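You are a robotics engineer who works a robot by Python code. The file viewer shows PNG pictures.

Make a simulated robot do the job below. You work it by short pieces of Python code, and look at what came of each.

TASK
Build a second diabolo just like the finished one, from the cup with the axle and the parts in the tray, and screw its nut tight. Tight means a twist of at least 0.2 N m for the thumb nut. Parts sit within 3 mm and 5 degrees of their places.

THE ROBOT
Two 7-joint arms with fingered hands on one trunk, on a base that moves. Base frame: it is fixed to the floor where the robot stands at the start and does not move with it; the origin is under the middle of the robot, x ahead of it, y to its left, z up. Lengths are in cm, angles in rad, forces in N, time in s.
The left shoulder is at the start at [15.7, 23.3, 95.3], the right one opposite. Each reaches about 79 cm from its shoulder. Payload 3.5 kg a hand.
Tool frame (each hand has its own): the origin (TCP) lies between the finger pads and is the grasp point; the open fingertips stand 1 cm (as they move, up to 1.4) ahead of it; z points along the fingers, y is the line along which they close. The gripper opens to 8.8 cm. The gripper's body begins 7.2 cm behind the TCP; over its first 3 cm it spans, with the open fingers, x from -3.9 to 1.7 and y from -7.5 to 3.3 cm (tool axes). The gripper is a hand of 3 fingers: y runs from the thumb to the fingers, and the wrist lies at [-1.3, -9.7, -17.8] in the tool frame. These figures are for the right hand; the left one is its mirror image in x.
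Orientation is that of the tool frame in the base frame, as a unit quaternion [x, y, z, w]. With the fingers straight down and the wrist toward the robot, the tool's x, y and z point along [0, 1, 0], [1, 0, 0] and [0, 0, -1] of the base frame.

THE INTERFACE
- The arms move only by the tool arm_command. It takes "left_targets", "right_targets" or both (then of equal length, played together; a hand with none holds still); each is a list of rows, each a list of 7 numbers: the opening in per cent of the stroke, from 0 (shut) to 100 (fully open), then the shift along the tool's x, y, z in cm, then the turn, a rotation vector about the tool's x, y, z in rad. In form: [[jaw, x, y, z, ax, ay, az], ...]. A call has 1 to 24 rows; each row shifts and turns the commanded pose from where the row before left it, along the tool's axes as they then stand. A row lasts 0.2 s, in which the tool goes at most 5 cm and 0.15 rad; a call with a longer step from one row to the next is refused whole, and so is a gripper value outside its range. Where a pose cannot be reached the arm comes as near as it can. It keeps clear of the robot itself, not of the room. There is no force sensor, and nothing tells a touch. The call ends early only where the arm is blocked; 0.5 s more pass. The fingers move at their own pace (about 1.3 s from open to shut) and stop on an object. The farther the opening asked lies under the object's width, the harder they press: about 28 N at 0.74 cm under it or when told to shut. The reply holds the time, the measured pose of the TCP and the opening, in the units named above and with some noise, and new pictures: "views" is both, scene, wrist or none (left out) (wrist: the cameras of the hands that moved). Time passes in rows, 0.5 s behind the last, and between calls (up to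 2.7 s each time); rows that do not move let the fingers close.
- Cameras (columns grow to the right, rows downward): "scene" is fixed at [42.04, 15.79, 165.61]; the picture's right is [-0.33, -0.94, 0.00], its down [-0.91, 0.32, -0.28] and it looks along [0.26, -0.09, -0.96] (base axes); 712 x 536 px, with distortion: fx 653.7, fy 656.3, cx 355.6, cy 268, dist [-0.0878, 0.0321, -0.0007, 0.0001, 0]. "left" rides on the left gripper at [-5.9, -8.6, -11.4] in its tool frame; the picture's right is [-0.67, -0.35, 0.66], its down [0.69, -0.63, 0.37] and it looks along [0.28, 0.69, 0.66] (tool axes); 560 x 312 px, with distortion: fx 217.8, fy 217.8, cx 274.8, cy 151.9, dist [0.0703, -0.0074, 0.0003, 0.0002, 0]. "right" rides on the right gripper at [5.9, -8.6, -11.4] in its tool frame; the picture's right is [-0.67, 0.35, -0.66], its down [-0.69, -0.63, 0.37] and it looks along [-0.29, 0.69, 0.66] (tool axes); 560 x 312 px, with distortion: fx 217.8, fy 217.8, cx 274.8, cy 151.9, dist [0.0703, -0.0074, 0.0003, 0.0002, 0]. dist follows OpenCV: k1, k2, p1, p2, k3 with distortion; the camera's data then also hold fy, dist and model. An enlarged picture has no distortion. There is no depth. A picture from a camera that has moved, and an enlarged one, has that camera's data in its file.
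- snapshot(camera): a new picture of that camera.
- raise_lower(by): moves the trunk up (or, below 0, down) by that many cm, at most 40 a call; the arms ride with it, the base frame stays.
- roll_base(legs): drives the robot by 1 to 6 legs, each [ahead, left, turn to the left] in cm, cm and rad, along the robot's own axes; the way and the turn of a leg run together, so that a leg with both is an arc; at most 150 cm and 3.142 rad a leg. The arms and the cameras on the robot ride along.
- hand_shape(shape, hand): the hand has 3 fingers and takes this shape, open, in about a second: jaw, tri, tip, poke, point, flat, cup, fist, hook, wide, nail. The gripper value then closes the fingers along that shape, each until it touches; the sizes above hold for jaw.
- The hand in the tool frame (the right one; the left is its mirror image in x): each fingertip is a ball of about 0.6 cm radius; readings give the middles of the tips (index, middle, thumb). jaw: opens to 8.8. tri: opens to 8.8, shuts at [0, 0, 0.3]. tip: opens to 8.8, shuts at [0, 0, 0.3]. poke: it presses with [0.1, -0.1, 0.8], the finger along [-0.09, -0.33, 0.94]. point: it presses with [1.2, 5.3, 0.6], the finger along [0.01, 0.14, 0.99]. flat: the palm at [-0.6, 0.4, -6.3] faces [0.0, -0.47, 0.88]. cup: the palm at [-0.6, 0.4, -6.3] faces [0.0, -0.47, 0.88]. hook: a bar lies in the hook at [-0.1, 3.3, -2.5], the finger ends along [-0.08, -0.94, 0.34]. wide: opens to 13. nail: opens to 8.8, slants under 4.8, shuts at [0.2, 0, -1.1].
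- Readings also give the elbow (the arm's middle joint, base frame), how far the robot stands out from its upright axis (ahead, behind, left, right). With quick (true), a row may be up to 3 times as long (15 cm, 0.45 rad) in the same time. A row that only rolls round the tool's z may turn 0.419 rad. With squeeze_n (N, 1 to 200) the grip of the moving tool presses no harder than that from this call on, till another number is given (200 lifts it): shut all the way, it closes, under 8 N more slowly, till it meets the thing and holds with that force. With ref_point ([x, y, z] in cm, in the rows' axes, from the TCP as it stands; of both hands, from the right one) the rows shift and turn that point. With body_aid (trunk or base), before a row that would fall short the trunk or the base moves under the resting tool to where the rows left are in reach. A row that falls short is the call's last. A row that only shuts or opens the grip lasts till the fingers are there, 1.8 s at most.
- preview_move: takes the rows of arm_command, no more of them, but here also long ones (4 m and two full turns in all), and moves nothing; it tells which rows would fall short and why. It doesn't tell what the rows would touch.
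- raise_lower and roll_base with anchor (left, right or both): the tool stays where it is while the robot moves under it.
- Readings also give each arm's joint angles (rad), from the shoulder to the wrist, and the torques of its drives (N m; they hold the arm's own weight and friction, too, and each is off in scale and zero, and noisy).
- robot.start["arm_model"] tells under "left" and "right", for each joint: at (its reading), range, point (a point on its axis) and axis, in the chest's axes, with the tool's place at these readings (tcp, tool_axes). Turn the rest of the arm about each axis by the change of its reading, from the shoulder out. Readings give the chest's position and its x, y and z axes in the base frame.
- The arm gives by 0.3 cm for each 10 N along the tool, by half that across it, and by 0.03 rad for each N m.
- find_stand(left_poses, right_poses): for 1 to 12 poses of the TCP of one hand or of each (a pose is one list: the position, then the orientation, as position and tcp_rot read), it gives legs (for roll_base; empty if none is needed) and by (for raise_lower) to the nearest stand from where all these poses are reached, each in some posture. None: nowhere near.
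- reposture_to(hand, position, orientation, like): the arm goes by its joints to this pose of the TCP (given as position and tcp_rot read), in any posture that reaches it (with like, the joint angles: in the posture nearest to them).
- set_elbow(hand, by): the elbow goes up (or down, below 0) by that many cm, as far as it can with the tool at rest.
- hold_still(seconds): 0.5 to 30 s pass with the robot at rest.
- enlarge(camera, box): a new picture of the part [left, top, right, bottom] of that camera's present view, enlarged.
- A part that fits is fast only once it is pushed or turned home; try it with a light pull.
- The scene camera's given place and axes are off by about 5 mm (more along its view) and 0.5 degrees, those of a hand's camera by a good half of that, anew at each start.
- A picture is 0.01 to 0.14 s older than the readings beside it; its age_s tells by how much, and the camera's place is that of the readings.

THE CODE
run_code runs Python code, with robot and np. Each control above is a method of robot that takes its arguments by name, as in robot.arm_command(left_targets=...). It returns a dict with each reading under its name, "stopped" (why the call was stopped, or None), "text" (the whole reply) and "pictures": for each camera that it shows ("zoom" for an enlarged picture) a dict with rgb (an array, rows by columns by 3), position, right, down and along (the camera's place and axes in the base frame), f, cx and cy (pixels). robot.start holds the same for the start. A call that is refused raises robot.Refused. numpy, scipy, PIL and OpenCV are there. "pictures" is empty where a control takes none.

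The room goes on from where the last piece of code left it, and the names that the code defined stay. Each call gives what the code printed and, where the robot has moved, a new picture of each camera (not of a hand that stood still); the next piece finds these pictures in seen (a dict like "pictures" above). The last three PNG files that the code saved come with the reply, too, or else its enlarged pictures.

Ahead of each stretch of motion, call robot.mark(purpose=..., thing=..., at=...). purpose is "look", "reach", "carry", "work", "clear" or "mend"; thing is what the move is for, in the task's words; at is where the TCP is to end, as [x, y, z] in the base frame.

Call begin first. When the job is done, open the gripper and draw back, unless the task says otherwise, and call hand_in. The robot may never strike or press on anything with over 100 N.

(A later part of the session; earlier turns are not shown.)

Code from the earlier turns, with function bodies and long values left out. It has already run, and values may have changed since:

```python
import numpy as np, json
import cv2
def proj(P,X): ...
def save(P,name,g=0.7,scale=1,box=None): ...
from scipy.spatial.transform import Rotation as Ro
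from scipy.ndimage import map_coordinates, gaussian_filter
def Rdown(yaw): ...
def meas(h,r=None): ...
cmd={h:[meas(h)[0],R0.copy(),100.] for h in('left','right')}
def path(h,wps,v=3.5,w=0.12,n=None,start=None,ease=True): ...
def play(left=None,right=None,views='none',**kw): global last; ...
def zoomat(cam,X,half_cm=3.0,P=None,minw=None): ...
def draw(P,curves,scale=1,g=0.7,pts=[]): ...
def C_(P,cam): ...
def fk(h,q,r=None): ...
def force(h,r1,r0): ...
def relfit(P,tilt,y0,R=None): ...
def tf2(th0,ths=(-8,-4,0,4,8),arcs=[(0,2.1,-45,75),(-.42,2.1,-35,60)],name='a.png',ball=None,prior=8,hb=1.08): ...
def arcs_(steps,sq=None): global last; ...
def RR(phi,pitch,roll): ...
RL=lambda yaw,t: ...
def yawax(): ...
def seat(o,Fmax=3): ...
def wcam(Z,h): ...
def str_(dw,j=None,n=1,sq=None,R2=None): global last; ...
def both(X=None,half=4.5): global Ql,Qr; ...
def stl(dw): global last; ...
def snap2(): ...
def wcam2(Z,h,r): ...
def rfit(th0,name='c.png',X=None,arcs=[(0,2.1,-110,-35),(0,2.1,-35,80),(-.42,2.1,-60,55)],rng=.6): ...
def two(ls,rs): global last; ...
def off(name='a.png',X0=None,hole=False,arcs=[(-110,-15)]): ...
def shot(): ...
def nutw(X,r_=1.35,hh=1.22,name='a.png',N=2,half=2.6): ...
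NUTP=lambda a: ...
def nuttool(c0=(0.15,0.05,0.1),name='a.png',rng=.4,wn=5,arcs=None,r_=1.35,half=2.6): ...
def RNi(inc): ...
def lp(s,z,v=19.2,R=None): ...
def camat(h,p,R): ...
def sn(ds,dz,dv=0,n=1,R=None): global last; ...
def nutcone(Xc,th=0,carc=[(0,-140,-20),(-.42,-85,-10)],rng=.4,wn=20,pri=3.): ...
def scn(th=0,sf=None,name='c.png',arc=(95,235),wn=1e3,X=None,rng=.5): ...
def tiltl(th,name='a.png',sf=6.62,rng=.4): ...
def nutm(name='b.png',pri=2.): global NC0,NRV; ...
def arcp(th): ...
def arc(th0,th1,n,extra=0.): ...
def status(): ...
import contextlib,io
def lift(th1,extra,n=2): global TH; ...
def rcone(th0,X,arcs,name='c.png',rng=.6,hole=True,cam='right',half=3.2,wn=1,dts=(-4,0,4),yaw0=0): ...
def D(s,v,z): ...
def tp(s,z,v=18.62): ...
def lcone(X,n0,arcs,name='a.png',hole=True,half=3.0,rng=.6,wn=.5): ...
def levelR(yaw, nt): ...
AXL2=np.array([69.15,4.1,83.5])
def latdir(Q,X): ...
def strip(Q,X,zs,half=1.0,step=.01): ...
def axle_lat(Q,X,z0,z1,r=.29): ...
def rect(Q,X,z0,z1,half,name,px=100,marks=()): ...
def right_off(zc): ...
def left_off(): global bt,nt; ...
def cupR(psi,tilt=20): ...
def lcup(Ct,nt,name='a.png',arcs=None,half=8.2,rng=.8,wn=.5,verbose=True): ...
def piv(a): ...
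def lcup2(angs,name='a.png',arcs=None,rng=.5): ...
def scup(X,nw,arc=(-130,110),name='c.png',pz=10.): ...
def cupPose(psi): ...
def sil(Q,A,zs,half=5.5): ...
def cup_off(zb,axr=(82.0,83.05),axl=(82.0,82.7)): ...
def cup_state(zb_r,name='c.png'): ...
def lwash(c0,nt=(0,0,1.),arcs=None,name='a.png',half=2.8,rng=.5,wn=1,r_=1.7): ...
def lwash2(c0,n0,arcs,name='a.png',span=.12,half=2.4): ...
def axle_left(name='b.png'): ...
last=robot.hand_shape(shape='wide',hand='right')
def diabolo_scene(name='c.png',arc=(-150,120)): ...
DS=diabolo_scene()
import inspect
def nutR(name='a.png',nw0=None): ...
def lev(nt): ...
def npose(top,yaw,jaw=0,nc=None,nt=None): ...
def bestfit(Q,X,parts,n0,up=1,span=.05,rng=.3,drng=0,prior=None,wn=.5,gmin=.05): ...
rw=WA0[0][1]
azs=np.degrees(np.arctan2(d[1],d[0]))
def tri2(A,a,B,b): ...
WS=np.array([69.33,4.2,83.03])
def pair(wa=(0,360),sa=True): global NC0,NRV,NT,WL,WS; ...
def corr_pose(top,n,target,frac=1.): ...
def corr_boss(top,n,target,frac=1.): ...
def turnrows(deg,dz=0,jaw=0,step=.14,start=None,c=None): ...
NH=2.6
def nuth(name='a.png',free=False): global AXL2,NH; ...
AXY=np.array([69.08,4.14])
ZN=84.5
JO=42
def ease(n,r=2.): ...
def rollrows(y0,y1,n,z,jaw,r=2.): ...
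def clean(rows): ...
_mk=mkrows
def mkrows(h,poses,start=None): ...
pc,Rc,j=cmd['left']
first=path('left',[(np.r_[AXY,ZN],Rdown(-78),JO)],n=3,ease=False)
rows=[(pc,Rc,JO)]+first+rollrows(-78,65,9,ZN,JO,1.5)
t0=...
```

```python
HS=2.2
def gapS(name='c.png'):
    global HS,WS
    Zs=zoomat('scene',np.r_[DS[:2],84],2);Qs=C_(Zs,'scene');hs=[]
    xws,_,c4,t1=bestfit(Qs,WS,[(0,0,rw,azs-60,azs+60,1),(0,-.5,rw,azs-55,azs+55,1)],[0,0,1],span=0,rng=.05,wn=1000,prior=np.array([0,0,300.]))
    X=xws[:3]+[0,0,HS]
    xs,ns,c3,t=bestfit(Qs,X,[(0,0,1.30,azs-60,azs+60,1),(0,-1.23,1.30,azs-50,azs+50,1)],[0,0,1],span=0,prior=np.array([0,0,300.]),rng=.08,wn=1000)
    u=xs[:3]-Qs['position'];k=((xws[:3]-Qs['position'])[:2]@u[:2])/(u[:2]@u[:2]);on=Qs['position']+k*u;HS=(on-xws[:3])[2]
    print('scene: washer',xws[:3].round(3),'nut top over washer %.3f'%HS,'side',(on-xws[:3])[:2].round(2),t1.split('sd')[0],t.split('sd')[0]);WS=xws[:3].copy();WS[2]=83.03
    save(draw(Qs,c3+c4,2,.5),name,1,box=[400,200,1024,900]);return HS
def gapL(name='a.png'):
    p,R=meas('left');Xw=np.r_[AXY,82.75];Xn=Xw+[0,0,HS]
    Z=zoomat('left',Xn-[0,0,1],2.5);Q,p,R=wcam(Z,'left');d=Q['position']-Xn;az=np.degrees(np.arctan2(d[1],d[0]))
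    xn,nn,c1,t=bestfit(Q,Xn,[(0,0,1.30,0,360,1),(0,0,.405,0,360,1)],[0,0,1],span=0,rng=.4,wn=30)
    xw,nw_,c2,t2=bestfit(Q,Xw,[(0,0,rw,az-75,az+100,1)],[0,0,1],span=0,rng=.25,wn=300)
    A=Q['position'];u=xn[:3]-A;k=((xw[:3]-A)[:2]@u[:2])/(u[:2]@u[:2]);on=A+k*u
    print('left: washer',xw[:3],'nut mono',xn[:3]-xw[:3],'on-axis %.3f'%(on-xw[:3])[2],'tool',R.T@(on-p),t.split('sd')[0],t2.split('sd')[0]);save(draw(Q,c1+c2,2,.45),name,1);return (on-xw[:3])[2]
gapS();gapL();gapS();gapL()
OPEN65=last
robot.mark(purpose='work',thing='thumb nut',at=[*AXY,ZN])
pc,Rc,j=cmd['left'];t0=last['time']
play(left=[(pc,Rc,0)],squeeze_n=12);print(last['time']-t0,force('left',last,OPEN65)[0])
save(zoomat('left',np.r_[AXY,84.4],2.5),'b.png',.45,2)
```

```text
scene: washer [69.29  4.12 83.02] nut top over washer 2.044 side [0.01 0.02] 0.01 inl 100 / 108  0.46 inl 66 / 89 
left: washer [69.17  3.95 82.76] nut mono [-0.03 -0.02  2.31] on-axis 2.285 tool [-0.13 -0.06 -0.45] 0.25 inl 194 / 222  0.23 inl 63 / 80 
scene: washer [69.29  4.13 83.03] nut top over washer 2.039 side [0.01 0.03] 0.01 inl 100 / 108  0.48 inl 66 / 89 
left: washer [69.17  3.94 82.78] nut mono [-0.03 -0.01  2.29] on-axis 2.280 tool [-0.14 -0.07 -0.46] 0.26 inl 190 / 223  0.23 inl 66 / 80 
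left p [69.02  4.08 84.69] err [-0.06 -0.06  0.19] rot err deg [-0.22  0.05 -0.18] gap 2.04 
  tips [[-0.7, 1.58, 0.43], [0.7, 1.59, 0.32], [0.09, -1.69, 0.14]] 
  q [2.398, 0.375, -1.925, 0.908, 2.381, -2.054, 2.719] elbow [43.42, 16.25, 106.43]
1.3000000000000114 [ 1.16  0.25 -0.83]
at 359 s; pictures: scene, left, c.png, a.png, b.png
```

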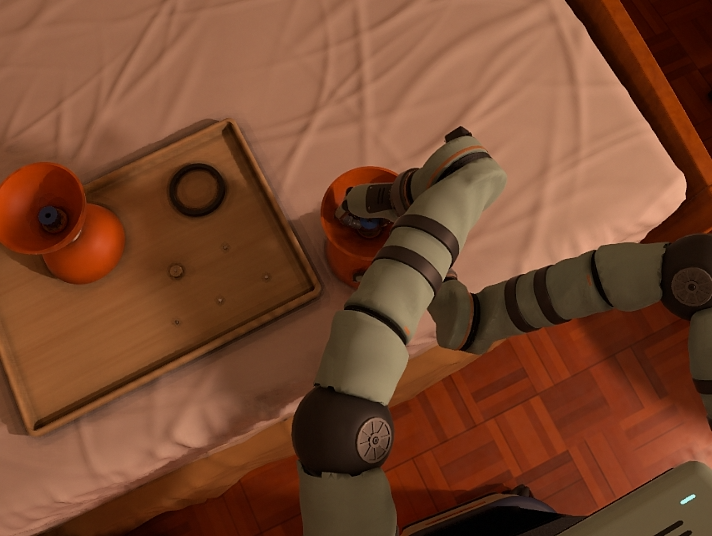

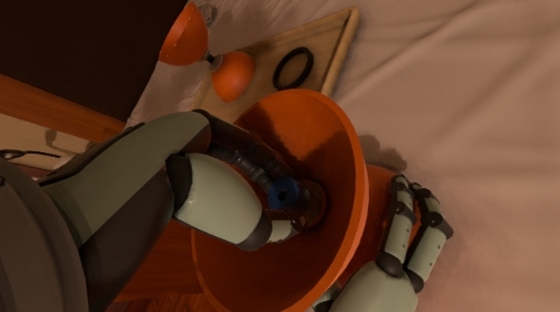

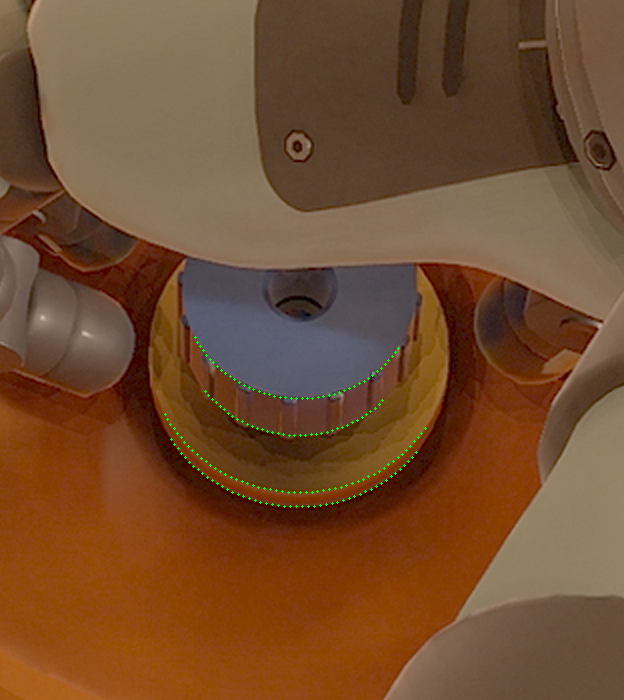

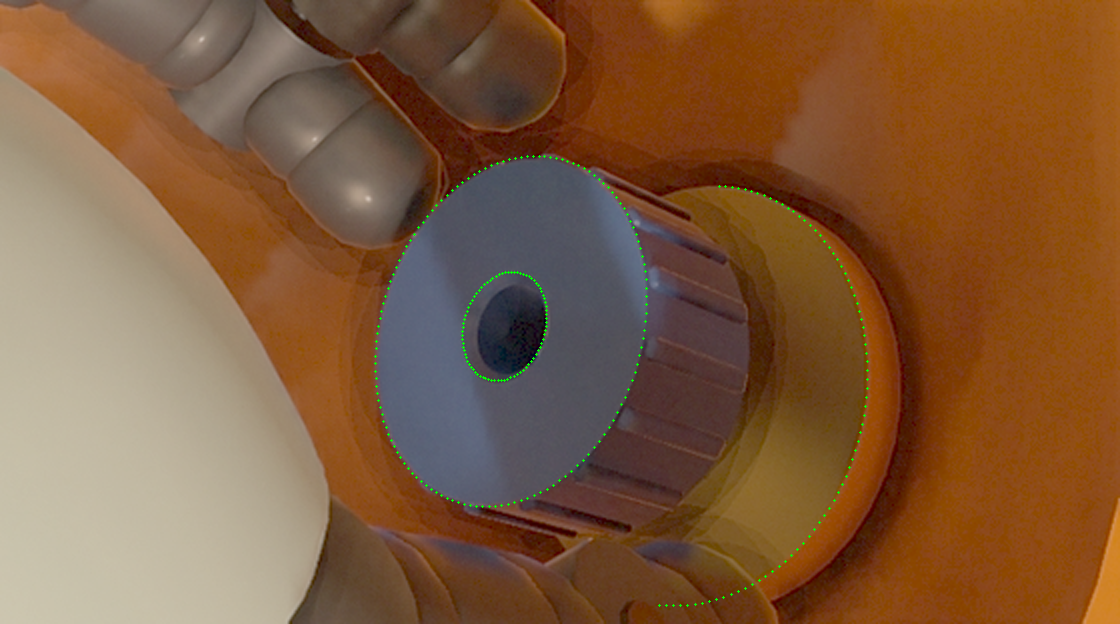

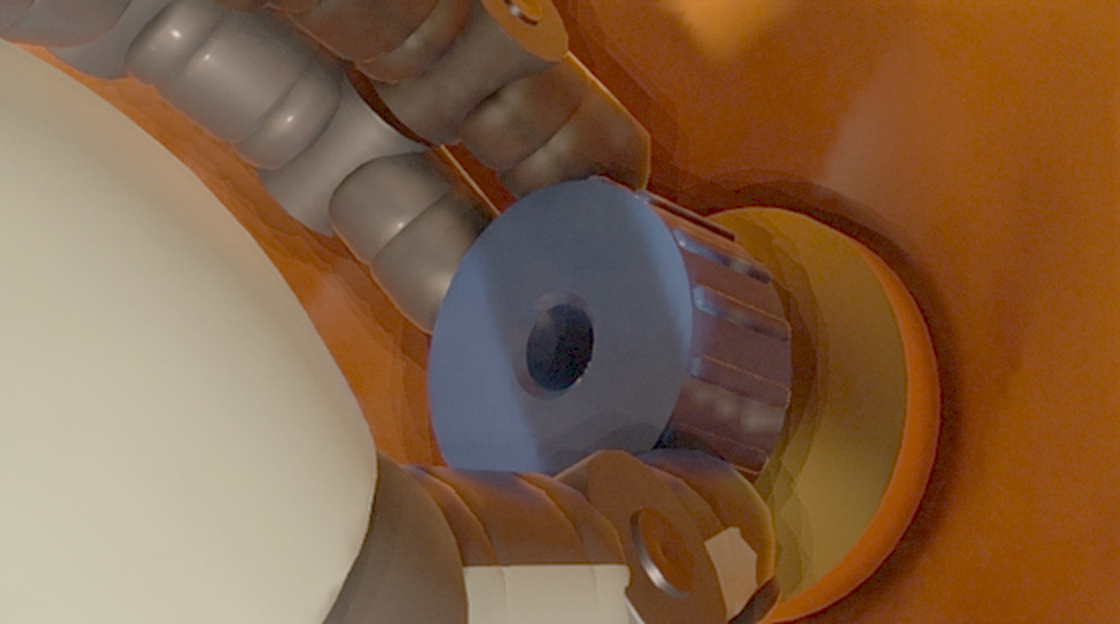

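```python
HIST=[]
def stroke(y0=65,y1=-95,n=13,dz=-.05,sq=12,close=True):
    global ZN
    pc,Rc,j=cmd['left'];ZN+=dz
    rows=([(pc,Rc,0)] if close else [])+[(np.r_[AXY,ZN],Rdown(y0-4),0)]+rollrows(y0-4,y1,n,ZN,0,1.5)
    with contextlib.redirect_stdout(io.StringIO()): r=play(left=rows,squeeze_n=sq)
    p,R=meas('left');print('stroke t',r['time'],r['stopped'],'err',p-cmd['left'][0],np.degrees(Ro.from_matrix(R@cmd['left'][1].T).as_rotvec()),'gap',r['left_finger_gap'],'tq',r['left_joint torques'],'\n   tips',r['left_fingertips'],'R gap',r['right_finger_gap'],r['right_position']);return r
def back(y1=65,y0=-95,n=10):
    pc,Rc,j=cmd['left']
    with contextlib.redirect_stdout(io.StringIO()): r=play(left=[(pc,Rc,JO)]+rollrows(y0,y1,n,ZN,JO,1.5))
    p,R=meas('left');print('back t',r['time'],r['stopped'],'err',p-cmd['left'][0],'gap',r['left_finger_gap'],'q',r['left_joint angles']);return r
robot.mark(purpose='work',thing='thumb nut',at=[*AXY,ZN-.1])
r1=stroke(dz=-.12,close=False)
save(zoomat('left',np.r_[AXY,84.4],2.5),'b.png',.45,2)
r2=back();HIST.append((r1,r2,gapS(),gapL()))
```

```text
stroke t 362.3 None err [ 0.01 -0.02  0.13] [-0.09  0.46 -0.04] gap 1.55 tq [15.71, 2.64, 4.04, 1.17, 0.61, 0.4, 0.12] 
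   tips [[-0.68, 1.2, 0.32], [0.78, 1.33, 0.16], [-0.12, -1.3, 0.16]] R gap 10.31 [69.56, 4.33, 75.34]
back t 366.8 None err [-0.14 -0.17  0.12] gap 3.64 q [2.405, 0.367, -1.955, 0.906, 2.395, -2.03, 2.705]
scene: washer [69.2   4.11 83.01] nut top over washer 2.025 side [0.01 0.03] 0.01 inl 96 / 108  0.14 inl 79 / 88 
left: washer [69.02  4.22 82.33] nut mono [-0.03 -0.25  2.66] on-axis 2.404 tool [ 0.03  0.23 -0.2 ] 0.24 inl 185 / 222  0.26 inl 61 / 79
at 367 s; pictures: scene, left, b.png, c.png, a.png
```

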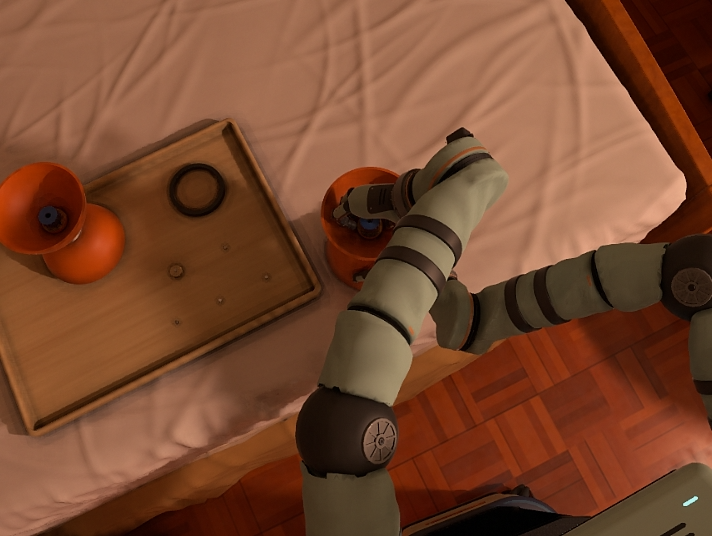

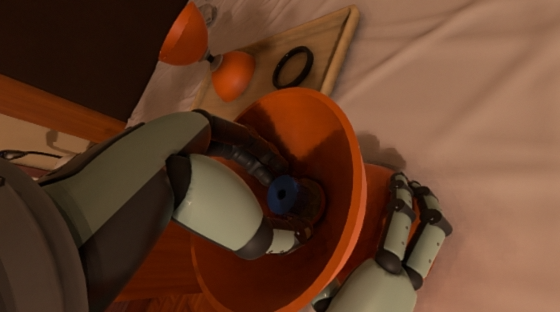

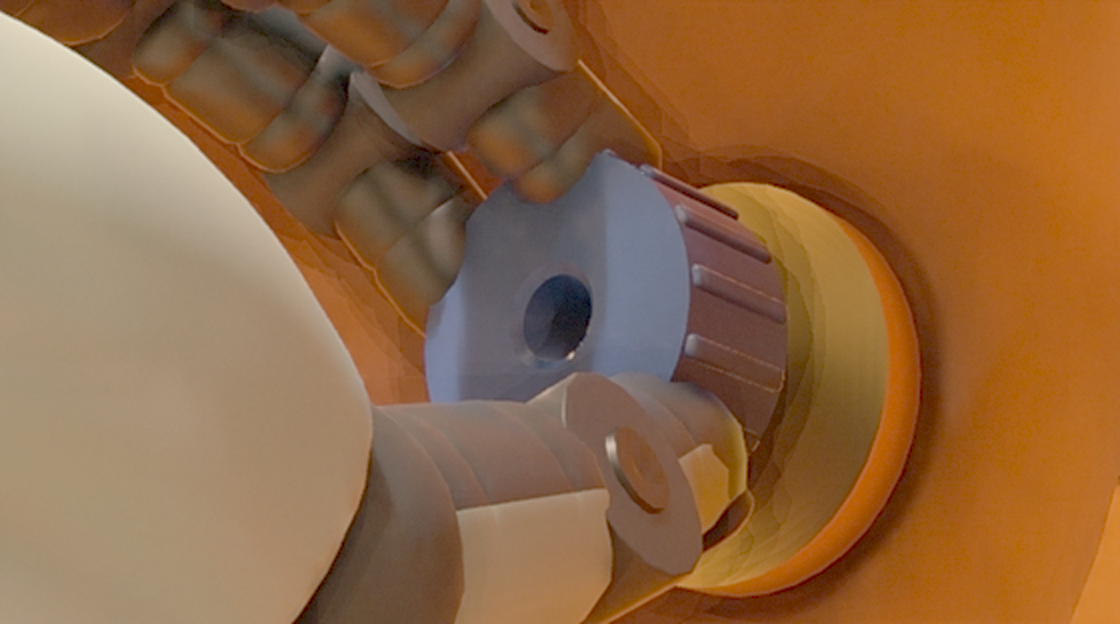

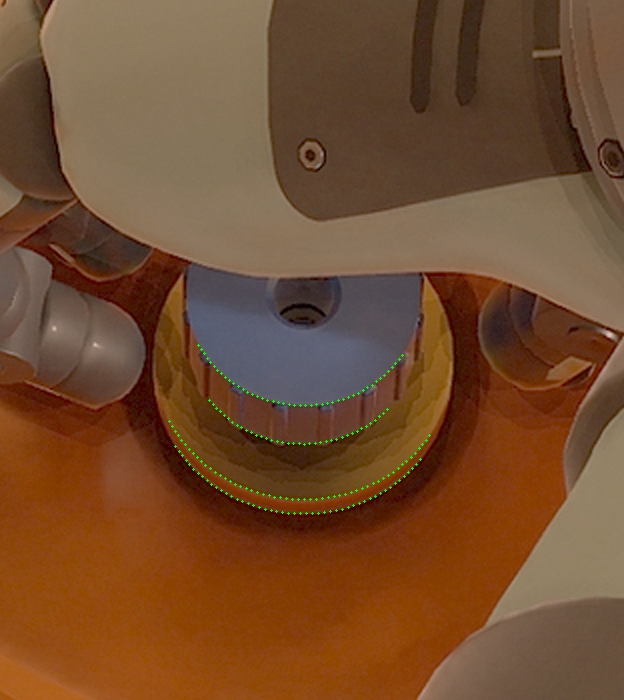

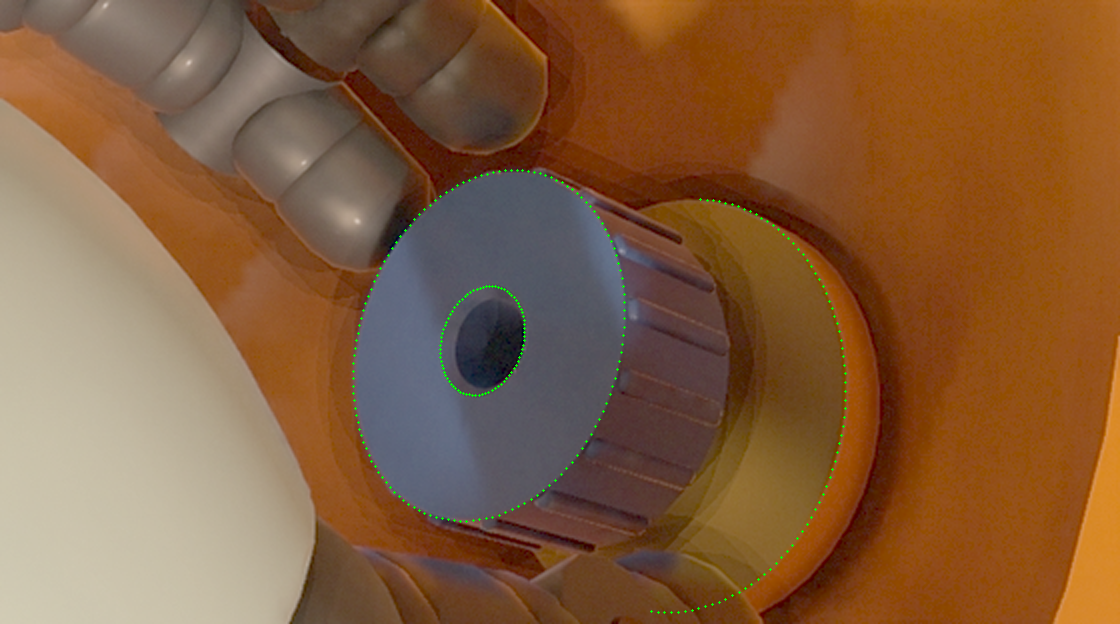

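```python
HL=2.25
def gapL(name='a.png'):
    global HL
    p,R=meas('left');Xn=np.r_[AXY,82.75+HL]
    Z=zoomat('left',Xn-[0,0,1],2.5);Q,p,R=wcam(Z,'left');d=Q['position']-Xn;az=np.degrees(np.arctan2(d[1],d[0]));A=Q['position']
    xn,nn,c1,t=bestfit(Q,Xn,[(0,0,1.30,0,360,1),(0,0,.405,0,360,1)],[0,0,1],span=0,rng=.4,wn=300)
    for it in range(2):
        xw,nw_,c2,t2=bestfit(Q,xn[:3]-[0,0,HL],[(0,0,rw,az-45,az+100,1)],[0,0,1],span=0,rng=.06,wn=3000,prior=np.array([0,0,1000.]))
        u=xw[:3]-A;k=((xn[:3]-A)[:2]@u[:2])/(u[:2]@u[:2]);on=A+k*u;HL=(xn[:3]-on)[2]
    print('left: nut',xn[:3],'over washer %.3f'%HL,'side',(xn[:3]-on)[:2],'tool',R.T@(xn[:3]-p),t.split('sd')[0],t2.split('sd')[0]);save(draw(Q,c1+c2,2,.45),name,1);return HL
gapL();gapL()
robot.mark(purpose='work',thing='thumb nut',at=[*AXY,ZN-.04])
r1=stroke(dz=-.04)
r2=back();HIST.append((r1,r2,gapS(),gapL()))
```

```text
left: nut [69.    3.96 85.  ] over washer 2.255 side [-0.02 -0.  ] tool [-0.12  0.02 -0.48] 0.25 inl 188 / 220  0.04 inl 64 / 70 
left: nut [69.    3.96 85.01] over washer 2.253 side [-0.02 -0.  ] tool [-0.12  0.02 -0.48] 0.25 inl 190 / 223  0.24 inl 63 / 69 
stroke t 370.9 None err [ 0.07 -0.06  0.32] [-0.79  0.38 -0.04] gap 1.46 tq [16.05, 2.84, 4.08, 0.86, 0.51, 0.5, 0.11] 
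   tips [[-0.66, 1.2, 0.39], [0.82, 1.1, 0.28], [-0.25, -1.26, 0.15]] R gap 10.31 [69.55, 4.37, 75.35]
back t 374.5 None err [ 0.08 -0.19  0.02] gap 3.68 q [2.405, 0.37, -1.937, 0.904, 2.389, -2.046, 2.723]
scene: washer [69.14  4.08 83.01] nut top over washer 2.014 side [0.02 0.04] 0.22 inl 93 / 108  0.02 inl 73 / 87 
left: nut [68.99  3.99 84.98] over washer 2.207 side [-0.01 -0.  ] tool [ 0.08 -0.03 -0.57] 0.25 inl 185 / 222  0.03 inl 63 / 68
at 375 s; pictures: scene, c.png, a.png
```

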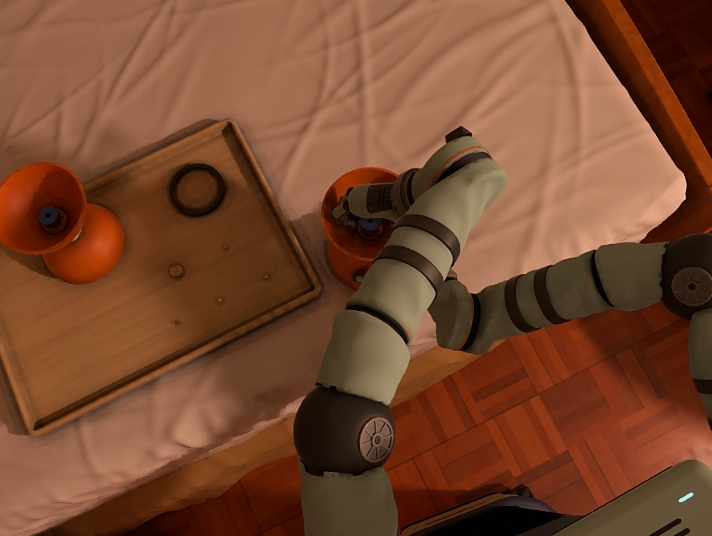

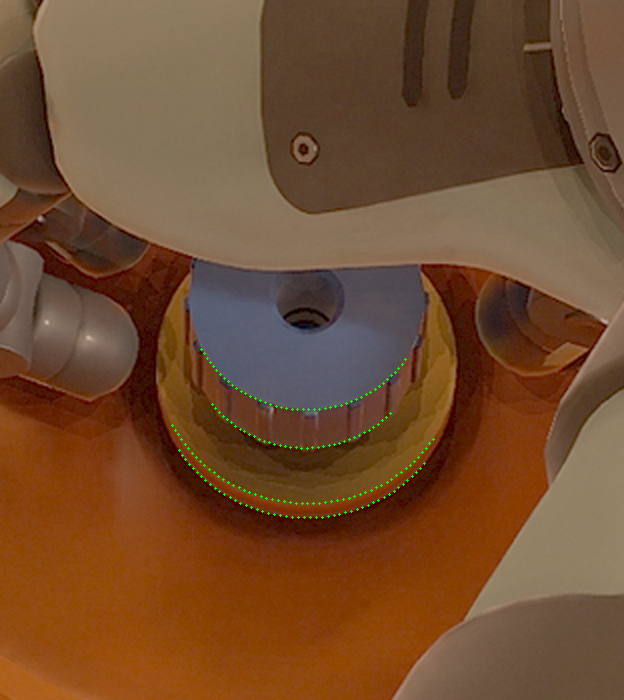

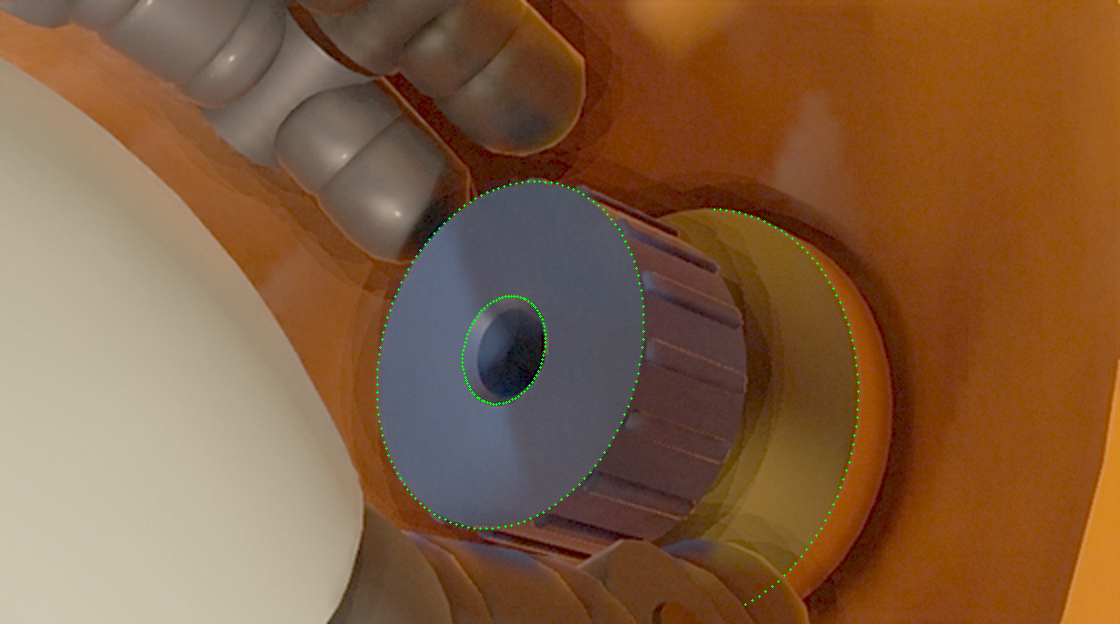

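```python
for ye in(-105,-115):
    print(ye,robot.preview_move(left_targets=mkrows('left',rollrows(65,ye,14,ZN,JO)+rollrows(ye,65,10,ZN,JO)))['text'][:160])
YE=-105 if 'every row' in robot.preview_move(left_targets=mkrows('left',rollrows(65,-115,14,ZN,JO)))['text'] else -95
print(YE)
for i in range(3):
    robot.mark(purpose='work',thing='thumb nut',at=[*AXY,ZN-.04])
    r1=stroke(y1=YE,n=14 if YE<-100 else 13,dz=-.04 if i else 0)
    if r1['stopped'] or r1['left_joint torques'][6]>.25 or r1['left_joint torques'][6]<-.12: break
    r2=back(y0=YE);h0=HL;HIST.append((r1,r2,gapS(),gapL()))
    if r2['stopped'] or not .02<h0-HL<.08: break
```

```text
-105 every row is in reach
left fingertips at the last pose, as now bent (base frame): [[70.7, 5.9, 84.2], [69.4, 6.7, 84.2], [68.0, 1.8, 84.3]]
-115 left hand would fall short: row 14 (row 14: the arm is stretched; short by 0.2 cm and 0.07 rad; another posture of the arm reaches the last pose; with body_aid 
-95
stroke t 378.7 None err [0.01 0.08 0.12] [-0.56  0.37 -0.16] gap 1.21 tq [15.46, 4.61, 4.22, 0.39, 0.21, 0.55, -0.01] 
   tips [[-0.7, 1.12, 0.29], [0.85, 1.34, 0.35], [-0.44, -1.16, 0.15]] R gap 10.3 [69.58, 4.37, 75.34]
back t 382.4 None err [0.04 0.1  0.07] gap 3.79 q [2.391, 0.379, -1.922, 0.915, 2.372, -2.047, 2.723]
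scene: washer [69.27  4.19 83.04] nut top over washer 1.983 side [0.01 0.03] 0.03 inl 97 / 108  0.23 inl 74 / 89 
left: nut [69.24  4.09 84.94] over washer 2.157 side [-0.02 -0.  ] tool [-0.17 -0.06 -0.46] 0.25 inl 190 / 223  0.01 inl 65 / 70 
stroke t 386.8 None err [-0.08  0.01  0.17] [-0.46  0.02 -0.27] gap 1.95 tq [15.68, 4.22, 3.97, 0.74, 0.54, 0.13, 0.11] 
   tips [[-0.63, 1.55, 0.27], [0.7, 1.4, 0.28], [0.0, -1.64, 0.2]] R gap 10.25 [69.55, 4.36, 75.33]
back t 390.5 None err [-0.06 -0.09  0.19] gap 3.67 q [2.4, 0.372, -1.939, 0.913, 2.379, -2.037, 2.719]
scene: washer [69.08  4.12 83.01] nut top over washer 1.931 side [0.01 0.03] 0.14 inl 91 / 108  0.13 inl 75 / 88 
left: nut [68.95  4.02 84.81] over washer 2.132 side [-0.03 -0.01] tool [ 0.07 -0.1  -0.41] 0.25 inl 193 / 223  0.25 inl 58 / 70 
stroke t 394.5 None err [0.01 0.05 0.19] [-0.57  0.02  0.07] gap 1.93 tq [15.9, 4.01, 4.68, 0.05, 0.22, 0.56, -0.08] 
   tips [[-0.73, 1.44, 0.35], [0.64, 1.54, 0.29], [-0.09, -1.57, 0.1]] R gap 10.25 [69.59, 4.37, 75.33]
back t 398.2 None err [ 0.05 -0.12  0.15] gap 3.63 q [2.377, 0.372, -1.904, 0.902, 2.361, -2.065, 2.728]
scene: washer [69.11  4.25 83.04] nut top over washer 2.325 side [0.01 0.02] 0.23 inl 67 / 103  0.02 inl 75 / 89 
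left: nut [69.11  4.06 84.83] over washer 2.076 side [-0.03 -0.01] tool [-0.07  0.05 -0.42] 0.24 inl 190 / 224  0.24 inl 62 / 68
at 398 s; pictures: scene, c.png, a.png
```

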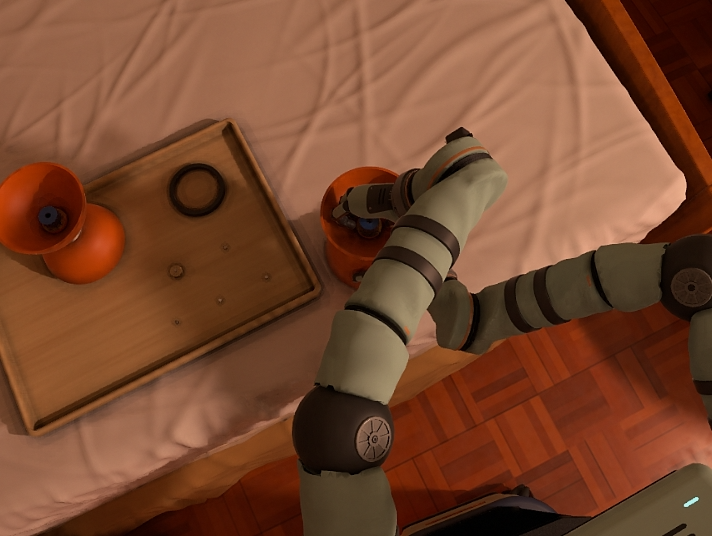

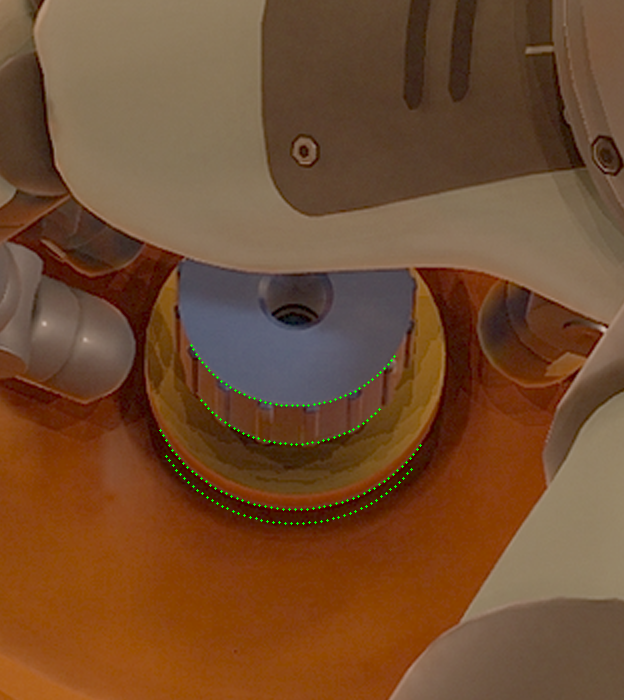

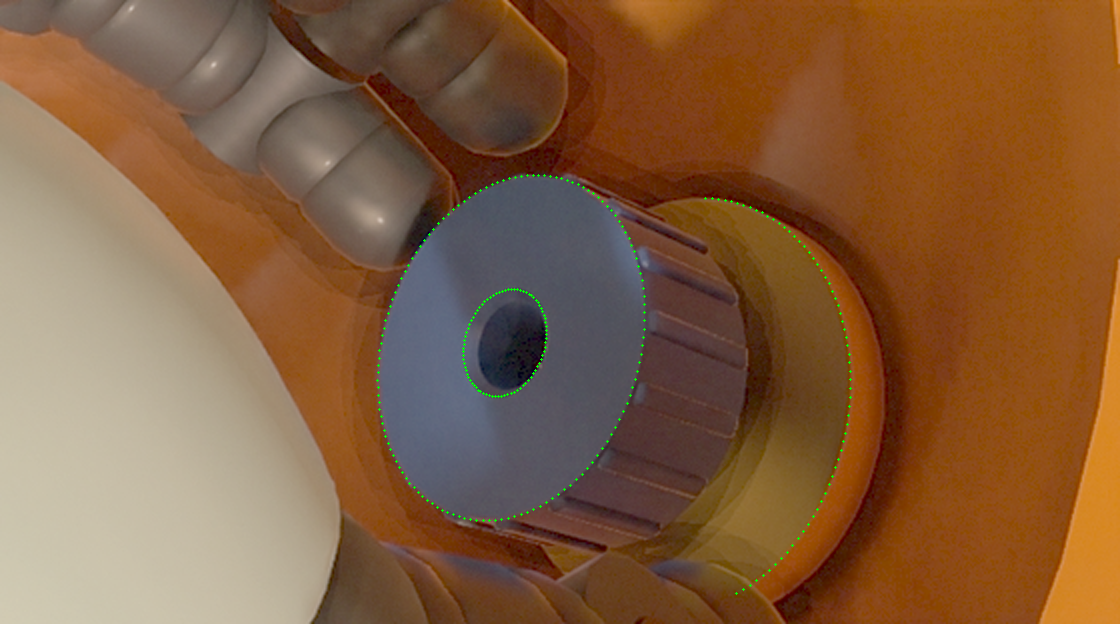

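```python
exec(inspect.getsource(gapS).replace('rng=.05','rng=.25').replace('rng=.08','rng=.12'))
HS=1.89;gapS()
T_=[robot.snapshot(camera='left') for i in range(3)];print([k for k in T_[0]]);print([t.get('left_joint torques') for t in T_])
for i in range(3):
    robot.mark(purpose='work',thing='thumb nut',at=[*AXY,ZN-.044])
    r1=stroke(dz=-.044)
    if r1['stopped'] or abs(r1['left_joint torques'][6]-.04)>.2: break
    r2=back();h0=HL;HIST.append((r1,r2,gapS(),gapL()))
    if r2['stopped'] or not .018<h0-HL<.08: break
```

```text
scene: washer [69.26  4.18 83.07] nut top over washer 1.858 side [0.01 0.03] 0.24 inl 96 / 108  0.03 inl 75 / 89 
['stopped', 'text', 'taken', 'pictures']
[None, None, None]
stroke t 402.6 None err [-0.05  0.1   0.12] [-0.22  0.24 -0.16] gap 1.99 tq [16.7, 3.88, 4.57, 0.65, 0.41, 0.62, 0.03] 
   tips [[-0.71, 1.39, 0.29], [0.78, 1.39, 0.35], [0.0, -1.7, 0.22]] R gap 10.25 [69.56, 4.37, 75.34]
back t 406.0 None err [-0.19  0.02  0.11] gap 3.72 q [2.417, 0.375, -1.965, 0.923, 2.402, -2.021, 2.716]
scene: washer [69.22  4.16 83.02] nut top over washer 1.816 side [0.01 0.03] 0.23 inl 95 / 108  0.06 inl 73 / 89 
left: nut [69.09  4.04 84.75] over washer 2.026 side [-0.03 -0.01] tool [-0.18 -0.   -0.39] 0.25 inl 187 / 224  0.01 inl 62 / 70 
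stroke t 410.5 None err [-0.02  0.07  0.11] [-0.33  0.24 -0.04] gap 2.0 tq [15.97, 4.59, 3.95, 0.05, 0.17, 0.0, 0.04] 
   tips [[-0.81, 1.53, 0.35], [0.83, 1.37, 0.36], [-0.11, -1.61, 0.12]] R gap 10.25 [69.56, 4.36, 75.35]
back t 414.0 None err [-0.06  0.04  0.13] gap 3.78 q [2.402, 0.379, -1.937, 0.92, 2.381, -2.037, 2.723]
scene: washer [69.19  4.15 83.02] nut top over washer 1.775 side [0.01 0.03] 0.25 inl 95 / 108  0.02 inl 75 / 89 
left: nut [69.03  4.04 84.71] over washer 1.990 side [-0.03 -0.01] tool [-0.06 -0.12 -0.41] 0.24 inl 194 / 222  0.01 inl 63 / 70 
stroke t 418.7 None err [-0.18 -0.05  0.21] [-0.22  0.12  0.19] gap 1.81 tq [16.48, 3.75, 4.84, 1.4, 0.78, 0.65, 0.11] 
   tips [[-0.76, 1.33, 0.29], [0.71, 1.39, 0.33], [-0.07, -1.7, 0.27]] R gap 10.25 [69.57, 4.38, 75.34]
back t 423.0 None err [-0.03 -0.16  0.17] gap 3.55 q [2.414, 0.37, -1.963, 0.918, 2.396, -2.016, 2.709]
scene: washer [69.17  4.16 83.01] nut top over washer 1.727 side [0.01 0.03] 0.24 inl 93 / 107  0.03 inl 77 / 89 
left: nut [69.06  4.04 84.69] over washer 1.947 side [-0.03 -0.01] tool [ 0.02  0.07 -0.41] 0.25 inl 187 / 224  0.01 inl 61 / 69
at 423 s; pictures: scene, c.png, a.png
```

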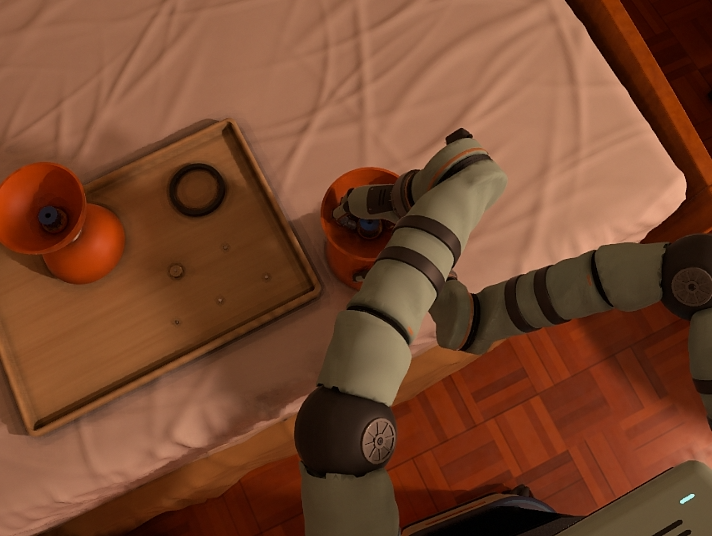

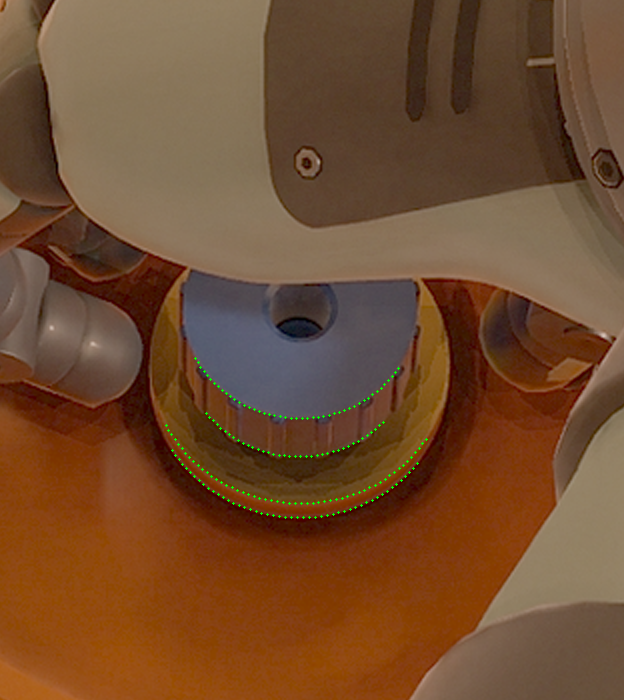

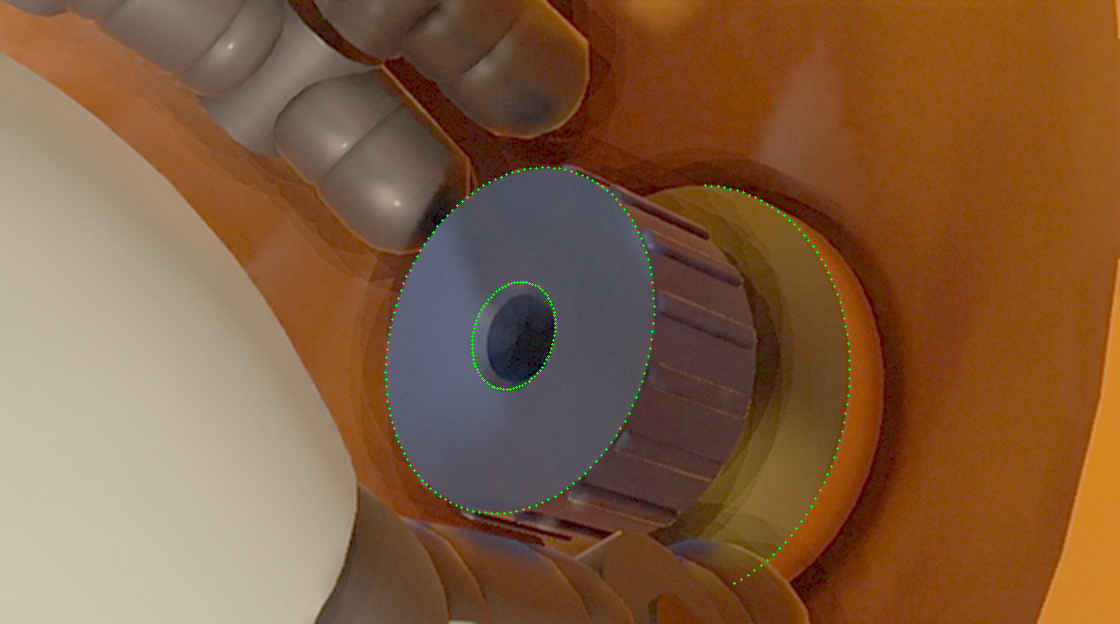

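```python
def ribs(closed=False,name=None):
    p,R=meas('left');Xn=np.r_[AXY,82.75+HL]
    Z=zoomat('left',Xn-[0,0,.7],2.2);Q,p,R=wcam(Z,'left');d=Q['position']-Xn;az=np.degrees(np.arctan2(d[1],d[0]))
    parts=[(0,0,1.30,az+5,az+95,1),(0,0,1.30,az-150,az-115,1),(0,0,.405,0,360,1)] if closed else [(0,0,1.30,0,360,1),(0,0,.405,0,360,1)]
    xn,nn,c1,t=bestfit(Q,Xn,parts,[0,0,1],span=0,rng=.4,wn=300)
    a=np.radians(az+np.arange(-75,75,.25));hh=np.arange(.0,1.25,.01)
    P=xn[:3]+np.stack([1.33*np.cos(a)[None]+0*hh[:,None],1.33*np.sin(a)[None]+0*hh[:,None],-hh[:,None]+0*a[None]],-1)
    uv=proj(Q,P.reshape(-1,3)).reshape(len(hh),len(a),2).astype(np.float32)
    im=cv2.remap(Q['rgb'],uv[...,0],uv[...,1],cv2.INTER_CUBIC)
    return im,az,xn[:3],Q
im,az,xn,Q=ribs();print(az);save(im,'a.png',.45,2)
p,R,J,pts=fk('left',HIST[-1][0]['left_joint angles']);print(J[3:].round(2))
```

```text
-79.25804471397215
[[-0.12  0.04 -0.98  0.08 -0.81 -0.76  0.05]
 [-0.96 -0.28 -0.22 -0.24  0.55  0.03  0.6 ]
 [-0.27  0.96 -0.03 -0.97 -0.21  0.65  0.8 ]]
at 423 s; pictures: a.png
```

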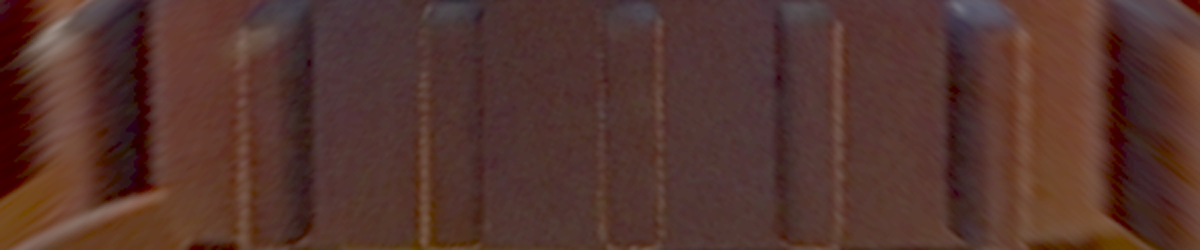

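```python
def phase(closed=False,name=None):
    im,az,xn,Q=ribs(closed);g=np.sqrt(im[25:105].astype(float)).mean(0);e=np.linalg.norm(np.gradient(gaussian_filter(g,(1.5,0)),axis=0),axis=1)
    a=az+np.arange(-75,75,.25);m=(a>az+(0 if closed else -50))&(a<az+58);e=e/(gaussian_filter(e,30)+1e-6);e=gaussian_filter(e,3)
    ph=np.arange(0,22.5,.1);sc=[]
    for f in ph:
        c=f+22.5*np.arange(-20,20);c=np.r_[c-3.5,c+3.5];c=c[(c>a[m][0])&(c<a[m][-1])];sc.append(np.interp(c,a,e).mean())
    f=ph[int(np.argmax(sc))]
    if name:
        im=im.copy()
        for c in f+22.5*np.arange(-20,20):
            u=int((c-a[0])*4)
            if 0<=u<im.shape[1]: im[:12,u]=(0,255,0)
        save(im,name,.45,2)
    p,R=meas('left');yaw=np.degrees(np.arctan2(R[1,1],R[0,1]));return f,yaw,xn
def w22(x): return (x+11.25)%22.5-11.25
print(phase(),phase(True))
def cycle(sq=12):
    f0,y0,_=phase()
    robot.mark(purpose='work',thing='thumb nut',at=[*AXY,ZN-.044])
    r1=stroke(dz=-.044,sq=sq);f1,y1,xn=phase(True,'b.png');slip=w22((f1-f0)-(y1-y0));print('   slip',round(slip,1),'nut',xn)
    if r1['stopped'] or abs(r1['left_joint torques'][6]-.05)>.17 or abs(slip)>5: return False
    r2=back();h0=HL;HIST.append((r1,r2,gapS(),gapL()));print('   ribs moved on letting go',round(w22(phase()[0]-f1),1))
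    return not(r2['stopped'] or not .022<h0-HL<.08)
for i in range(2):
    if not cycle(): print('halt');break
```

```text
(np.float64(14.5), np.float64(64.81759268821149), array([69.06,  4.04, 84.69])) (np.float64(14.5), np.float64(64.81759268821149), array([69.09,  3.88, 84.87]))
stroke t 427.3 None err [-0.02  0.03  0.29] [-0.11  0.    0.07] gap 2.03 tq [15.91, 4.26, 4.56, 0.23, 0.35, 0.69, 0.01] 
   tips [[-0.63, 1.38, 0.3], [0.79, 1.61, 0.37], [0.02, -1.57, 0.24]] R gap 10.26 [69.59, 4.37, 75.34]
   slip 0.8 nut [69.18  4.15 84.8 ]
back t 430.9 None err [ 0.01  0.   -0.02] gap 3.62 q [2.395, 0.375, -1.937, 0.915, 2.374, -2.03, 2.716]
scene: washer [69.33  4.18 83.07] nut top over washer 1.681 side [0.01 0.03] 0.24 inl 96 / 108  0.01 inl 78 / 89 
left: nut [69.15  4.06 84.61] over washer 1.907 side [-0.03 -0.01] tool [-0.1  -0.02 -0.47] 0.25 inl 183 / 223  0.0 inl 63 / 70 
   ribs moved on letting go 0.4
stroke t 435.1 None err [-0.01  0.01  0.03] [-0.57  0.02  0.07] gap 1.8 tq [17.01, 3.68, 4.86, 0.72, 0.6, 0.72, 0.06] 
   tips [[-0.74, 1.47, 0.26], [0.76, 1.45, 0.26], [-0.04, -1.47, 0.23]] R gap 10.26 [69.57, 4.34, 75.36]
   slip -0.1 nut [69.01  4.27 84.71]
back t 438.7 None err [-0.05 -0.15  0.25] gap 3.74 q [2.402, 0.365, -1.96, 0.909, 2.391, -2.016, 2.71]
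scene: washer [69.28  4.12 83.01] nut top over washer 1.631 side [0.01 0.03] 0.24 inl 100 / 107  0.03 inl 75 / 89 
left: nut [69.15  4.04 84.61] over washer 1.858 side [-0.03 -0.01] tool [-0.11  0.07 -0.42] 0.25 inl 195 / 224  0.02 inl 63 / 69 
   ribs moved on letting go 1.0
at 439 s; pictures: scene, b.png, c.png, a.png
```

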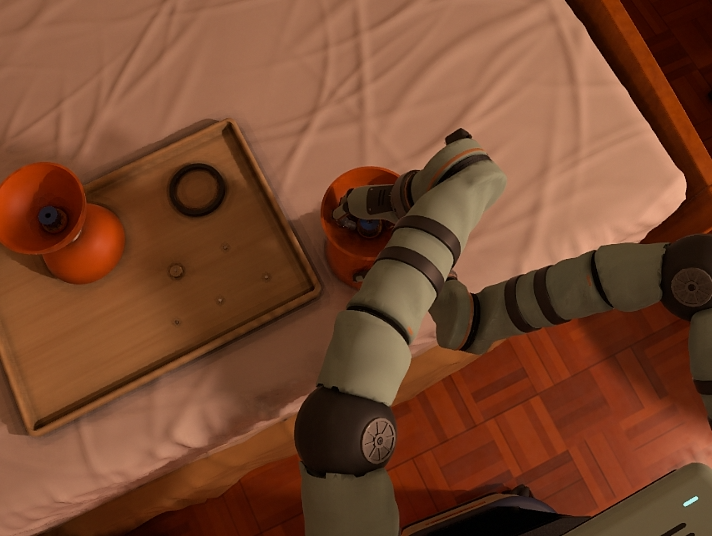

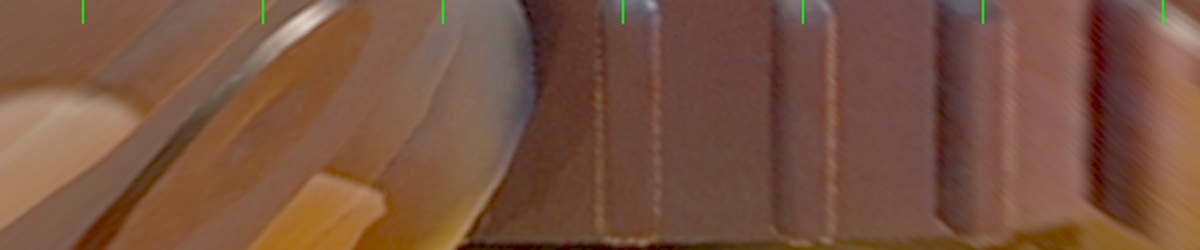

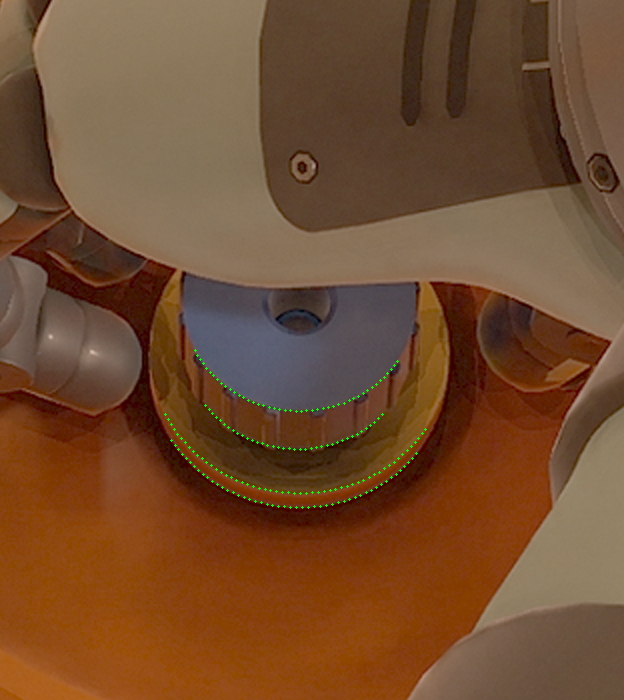

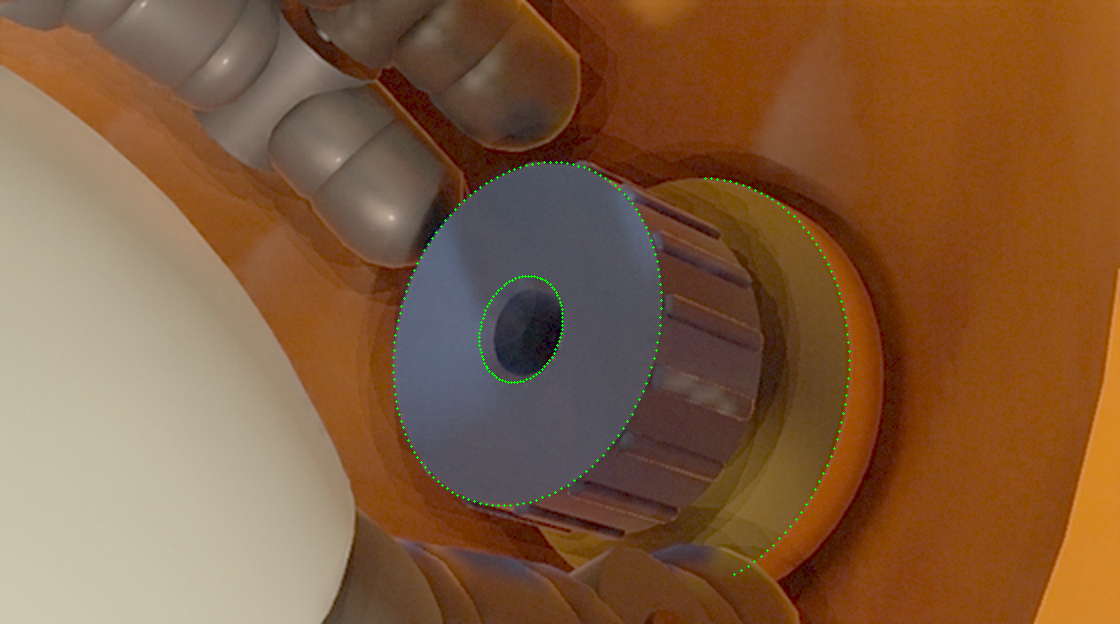

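```python
for i in range(3):
    if not cycle(): print('halt');break
```

```text
stroke t 443.0 None err [-0.2  -0.06  0.13] [-0.57  0.14 -0.39] gap 1.55 tq [15.84, 3.35, 4.04, 1.06, 0.47, 0.46, 0.08] 
   tips [[-0.84, 1.1, 0.29], [0.81, 1.44, 0.32], [-0.06, -1.28, 0.22]] R gap 10.26 [69.54, 4.36, 75.35]
   slip 3.7 nut [68.83  4.28 84.68]
back t 446.7 None err [-0.02 -0.02  0.27] gap 3.77 q [2.388, 0.374, -1.92, 0.908, 2.367, -2.046, 2.723]
scene: washer [69.16  4.11 83.  ] nut top over washer 1.612 side [0.01 0.03] 0.24 inl 94 / 108  0.02 inl 76 / 89 
left: nut [68.97  4.17 84.55] over washer 1.834 side [-0.03 -0.01] tool [ 0.07 -0.07 -0.3 ] 0.25 inl 183 / 224  0.01 inl 59 / 69 
   ribs moved on letting go 0.2
stroke t 451.0 None err [ 0.09 -0.01  0.26] [-0.57  0.14 -0.04] gap 1.91 tq [14.69, 1.95, 3.82, 1.03, 0.52, 0.59, -0.12] 
   tips [[-0.6, 1.0, 0.18], [0.72, 1.51, 0.29], [-0.13, -1.57, 0.21]] R gap 10.33 [69.56, 4.34, 75.33]
   slip -9.3 nut [69.31  4.23 84.11]
halt
at 451 s; pictures: scene, left, c.png, a.png, b.png
```

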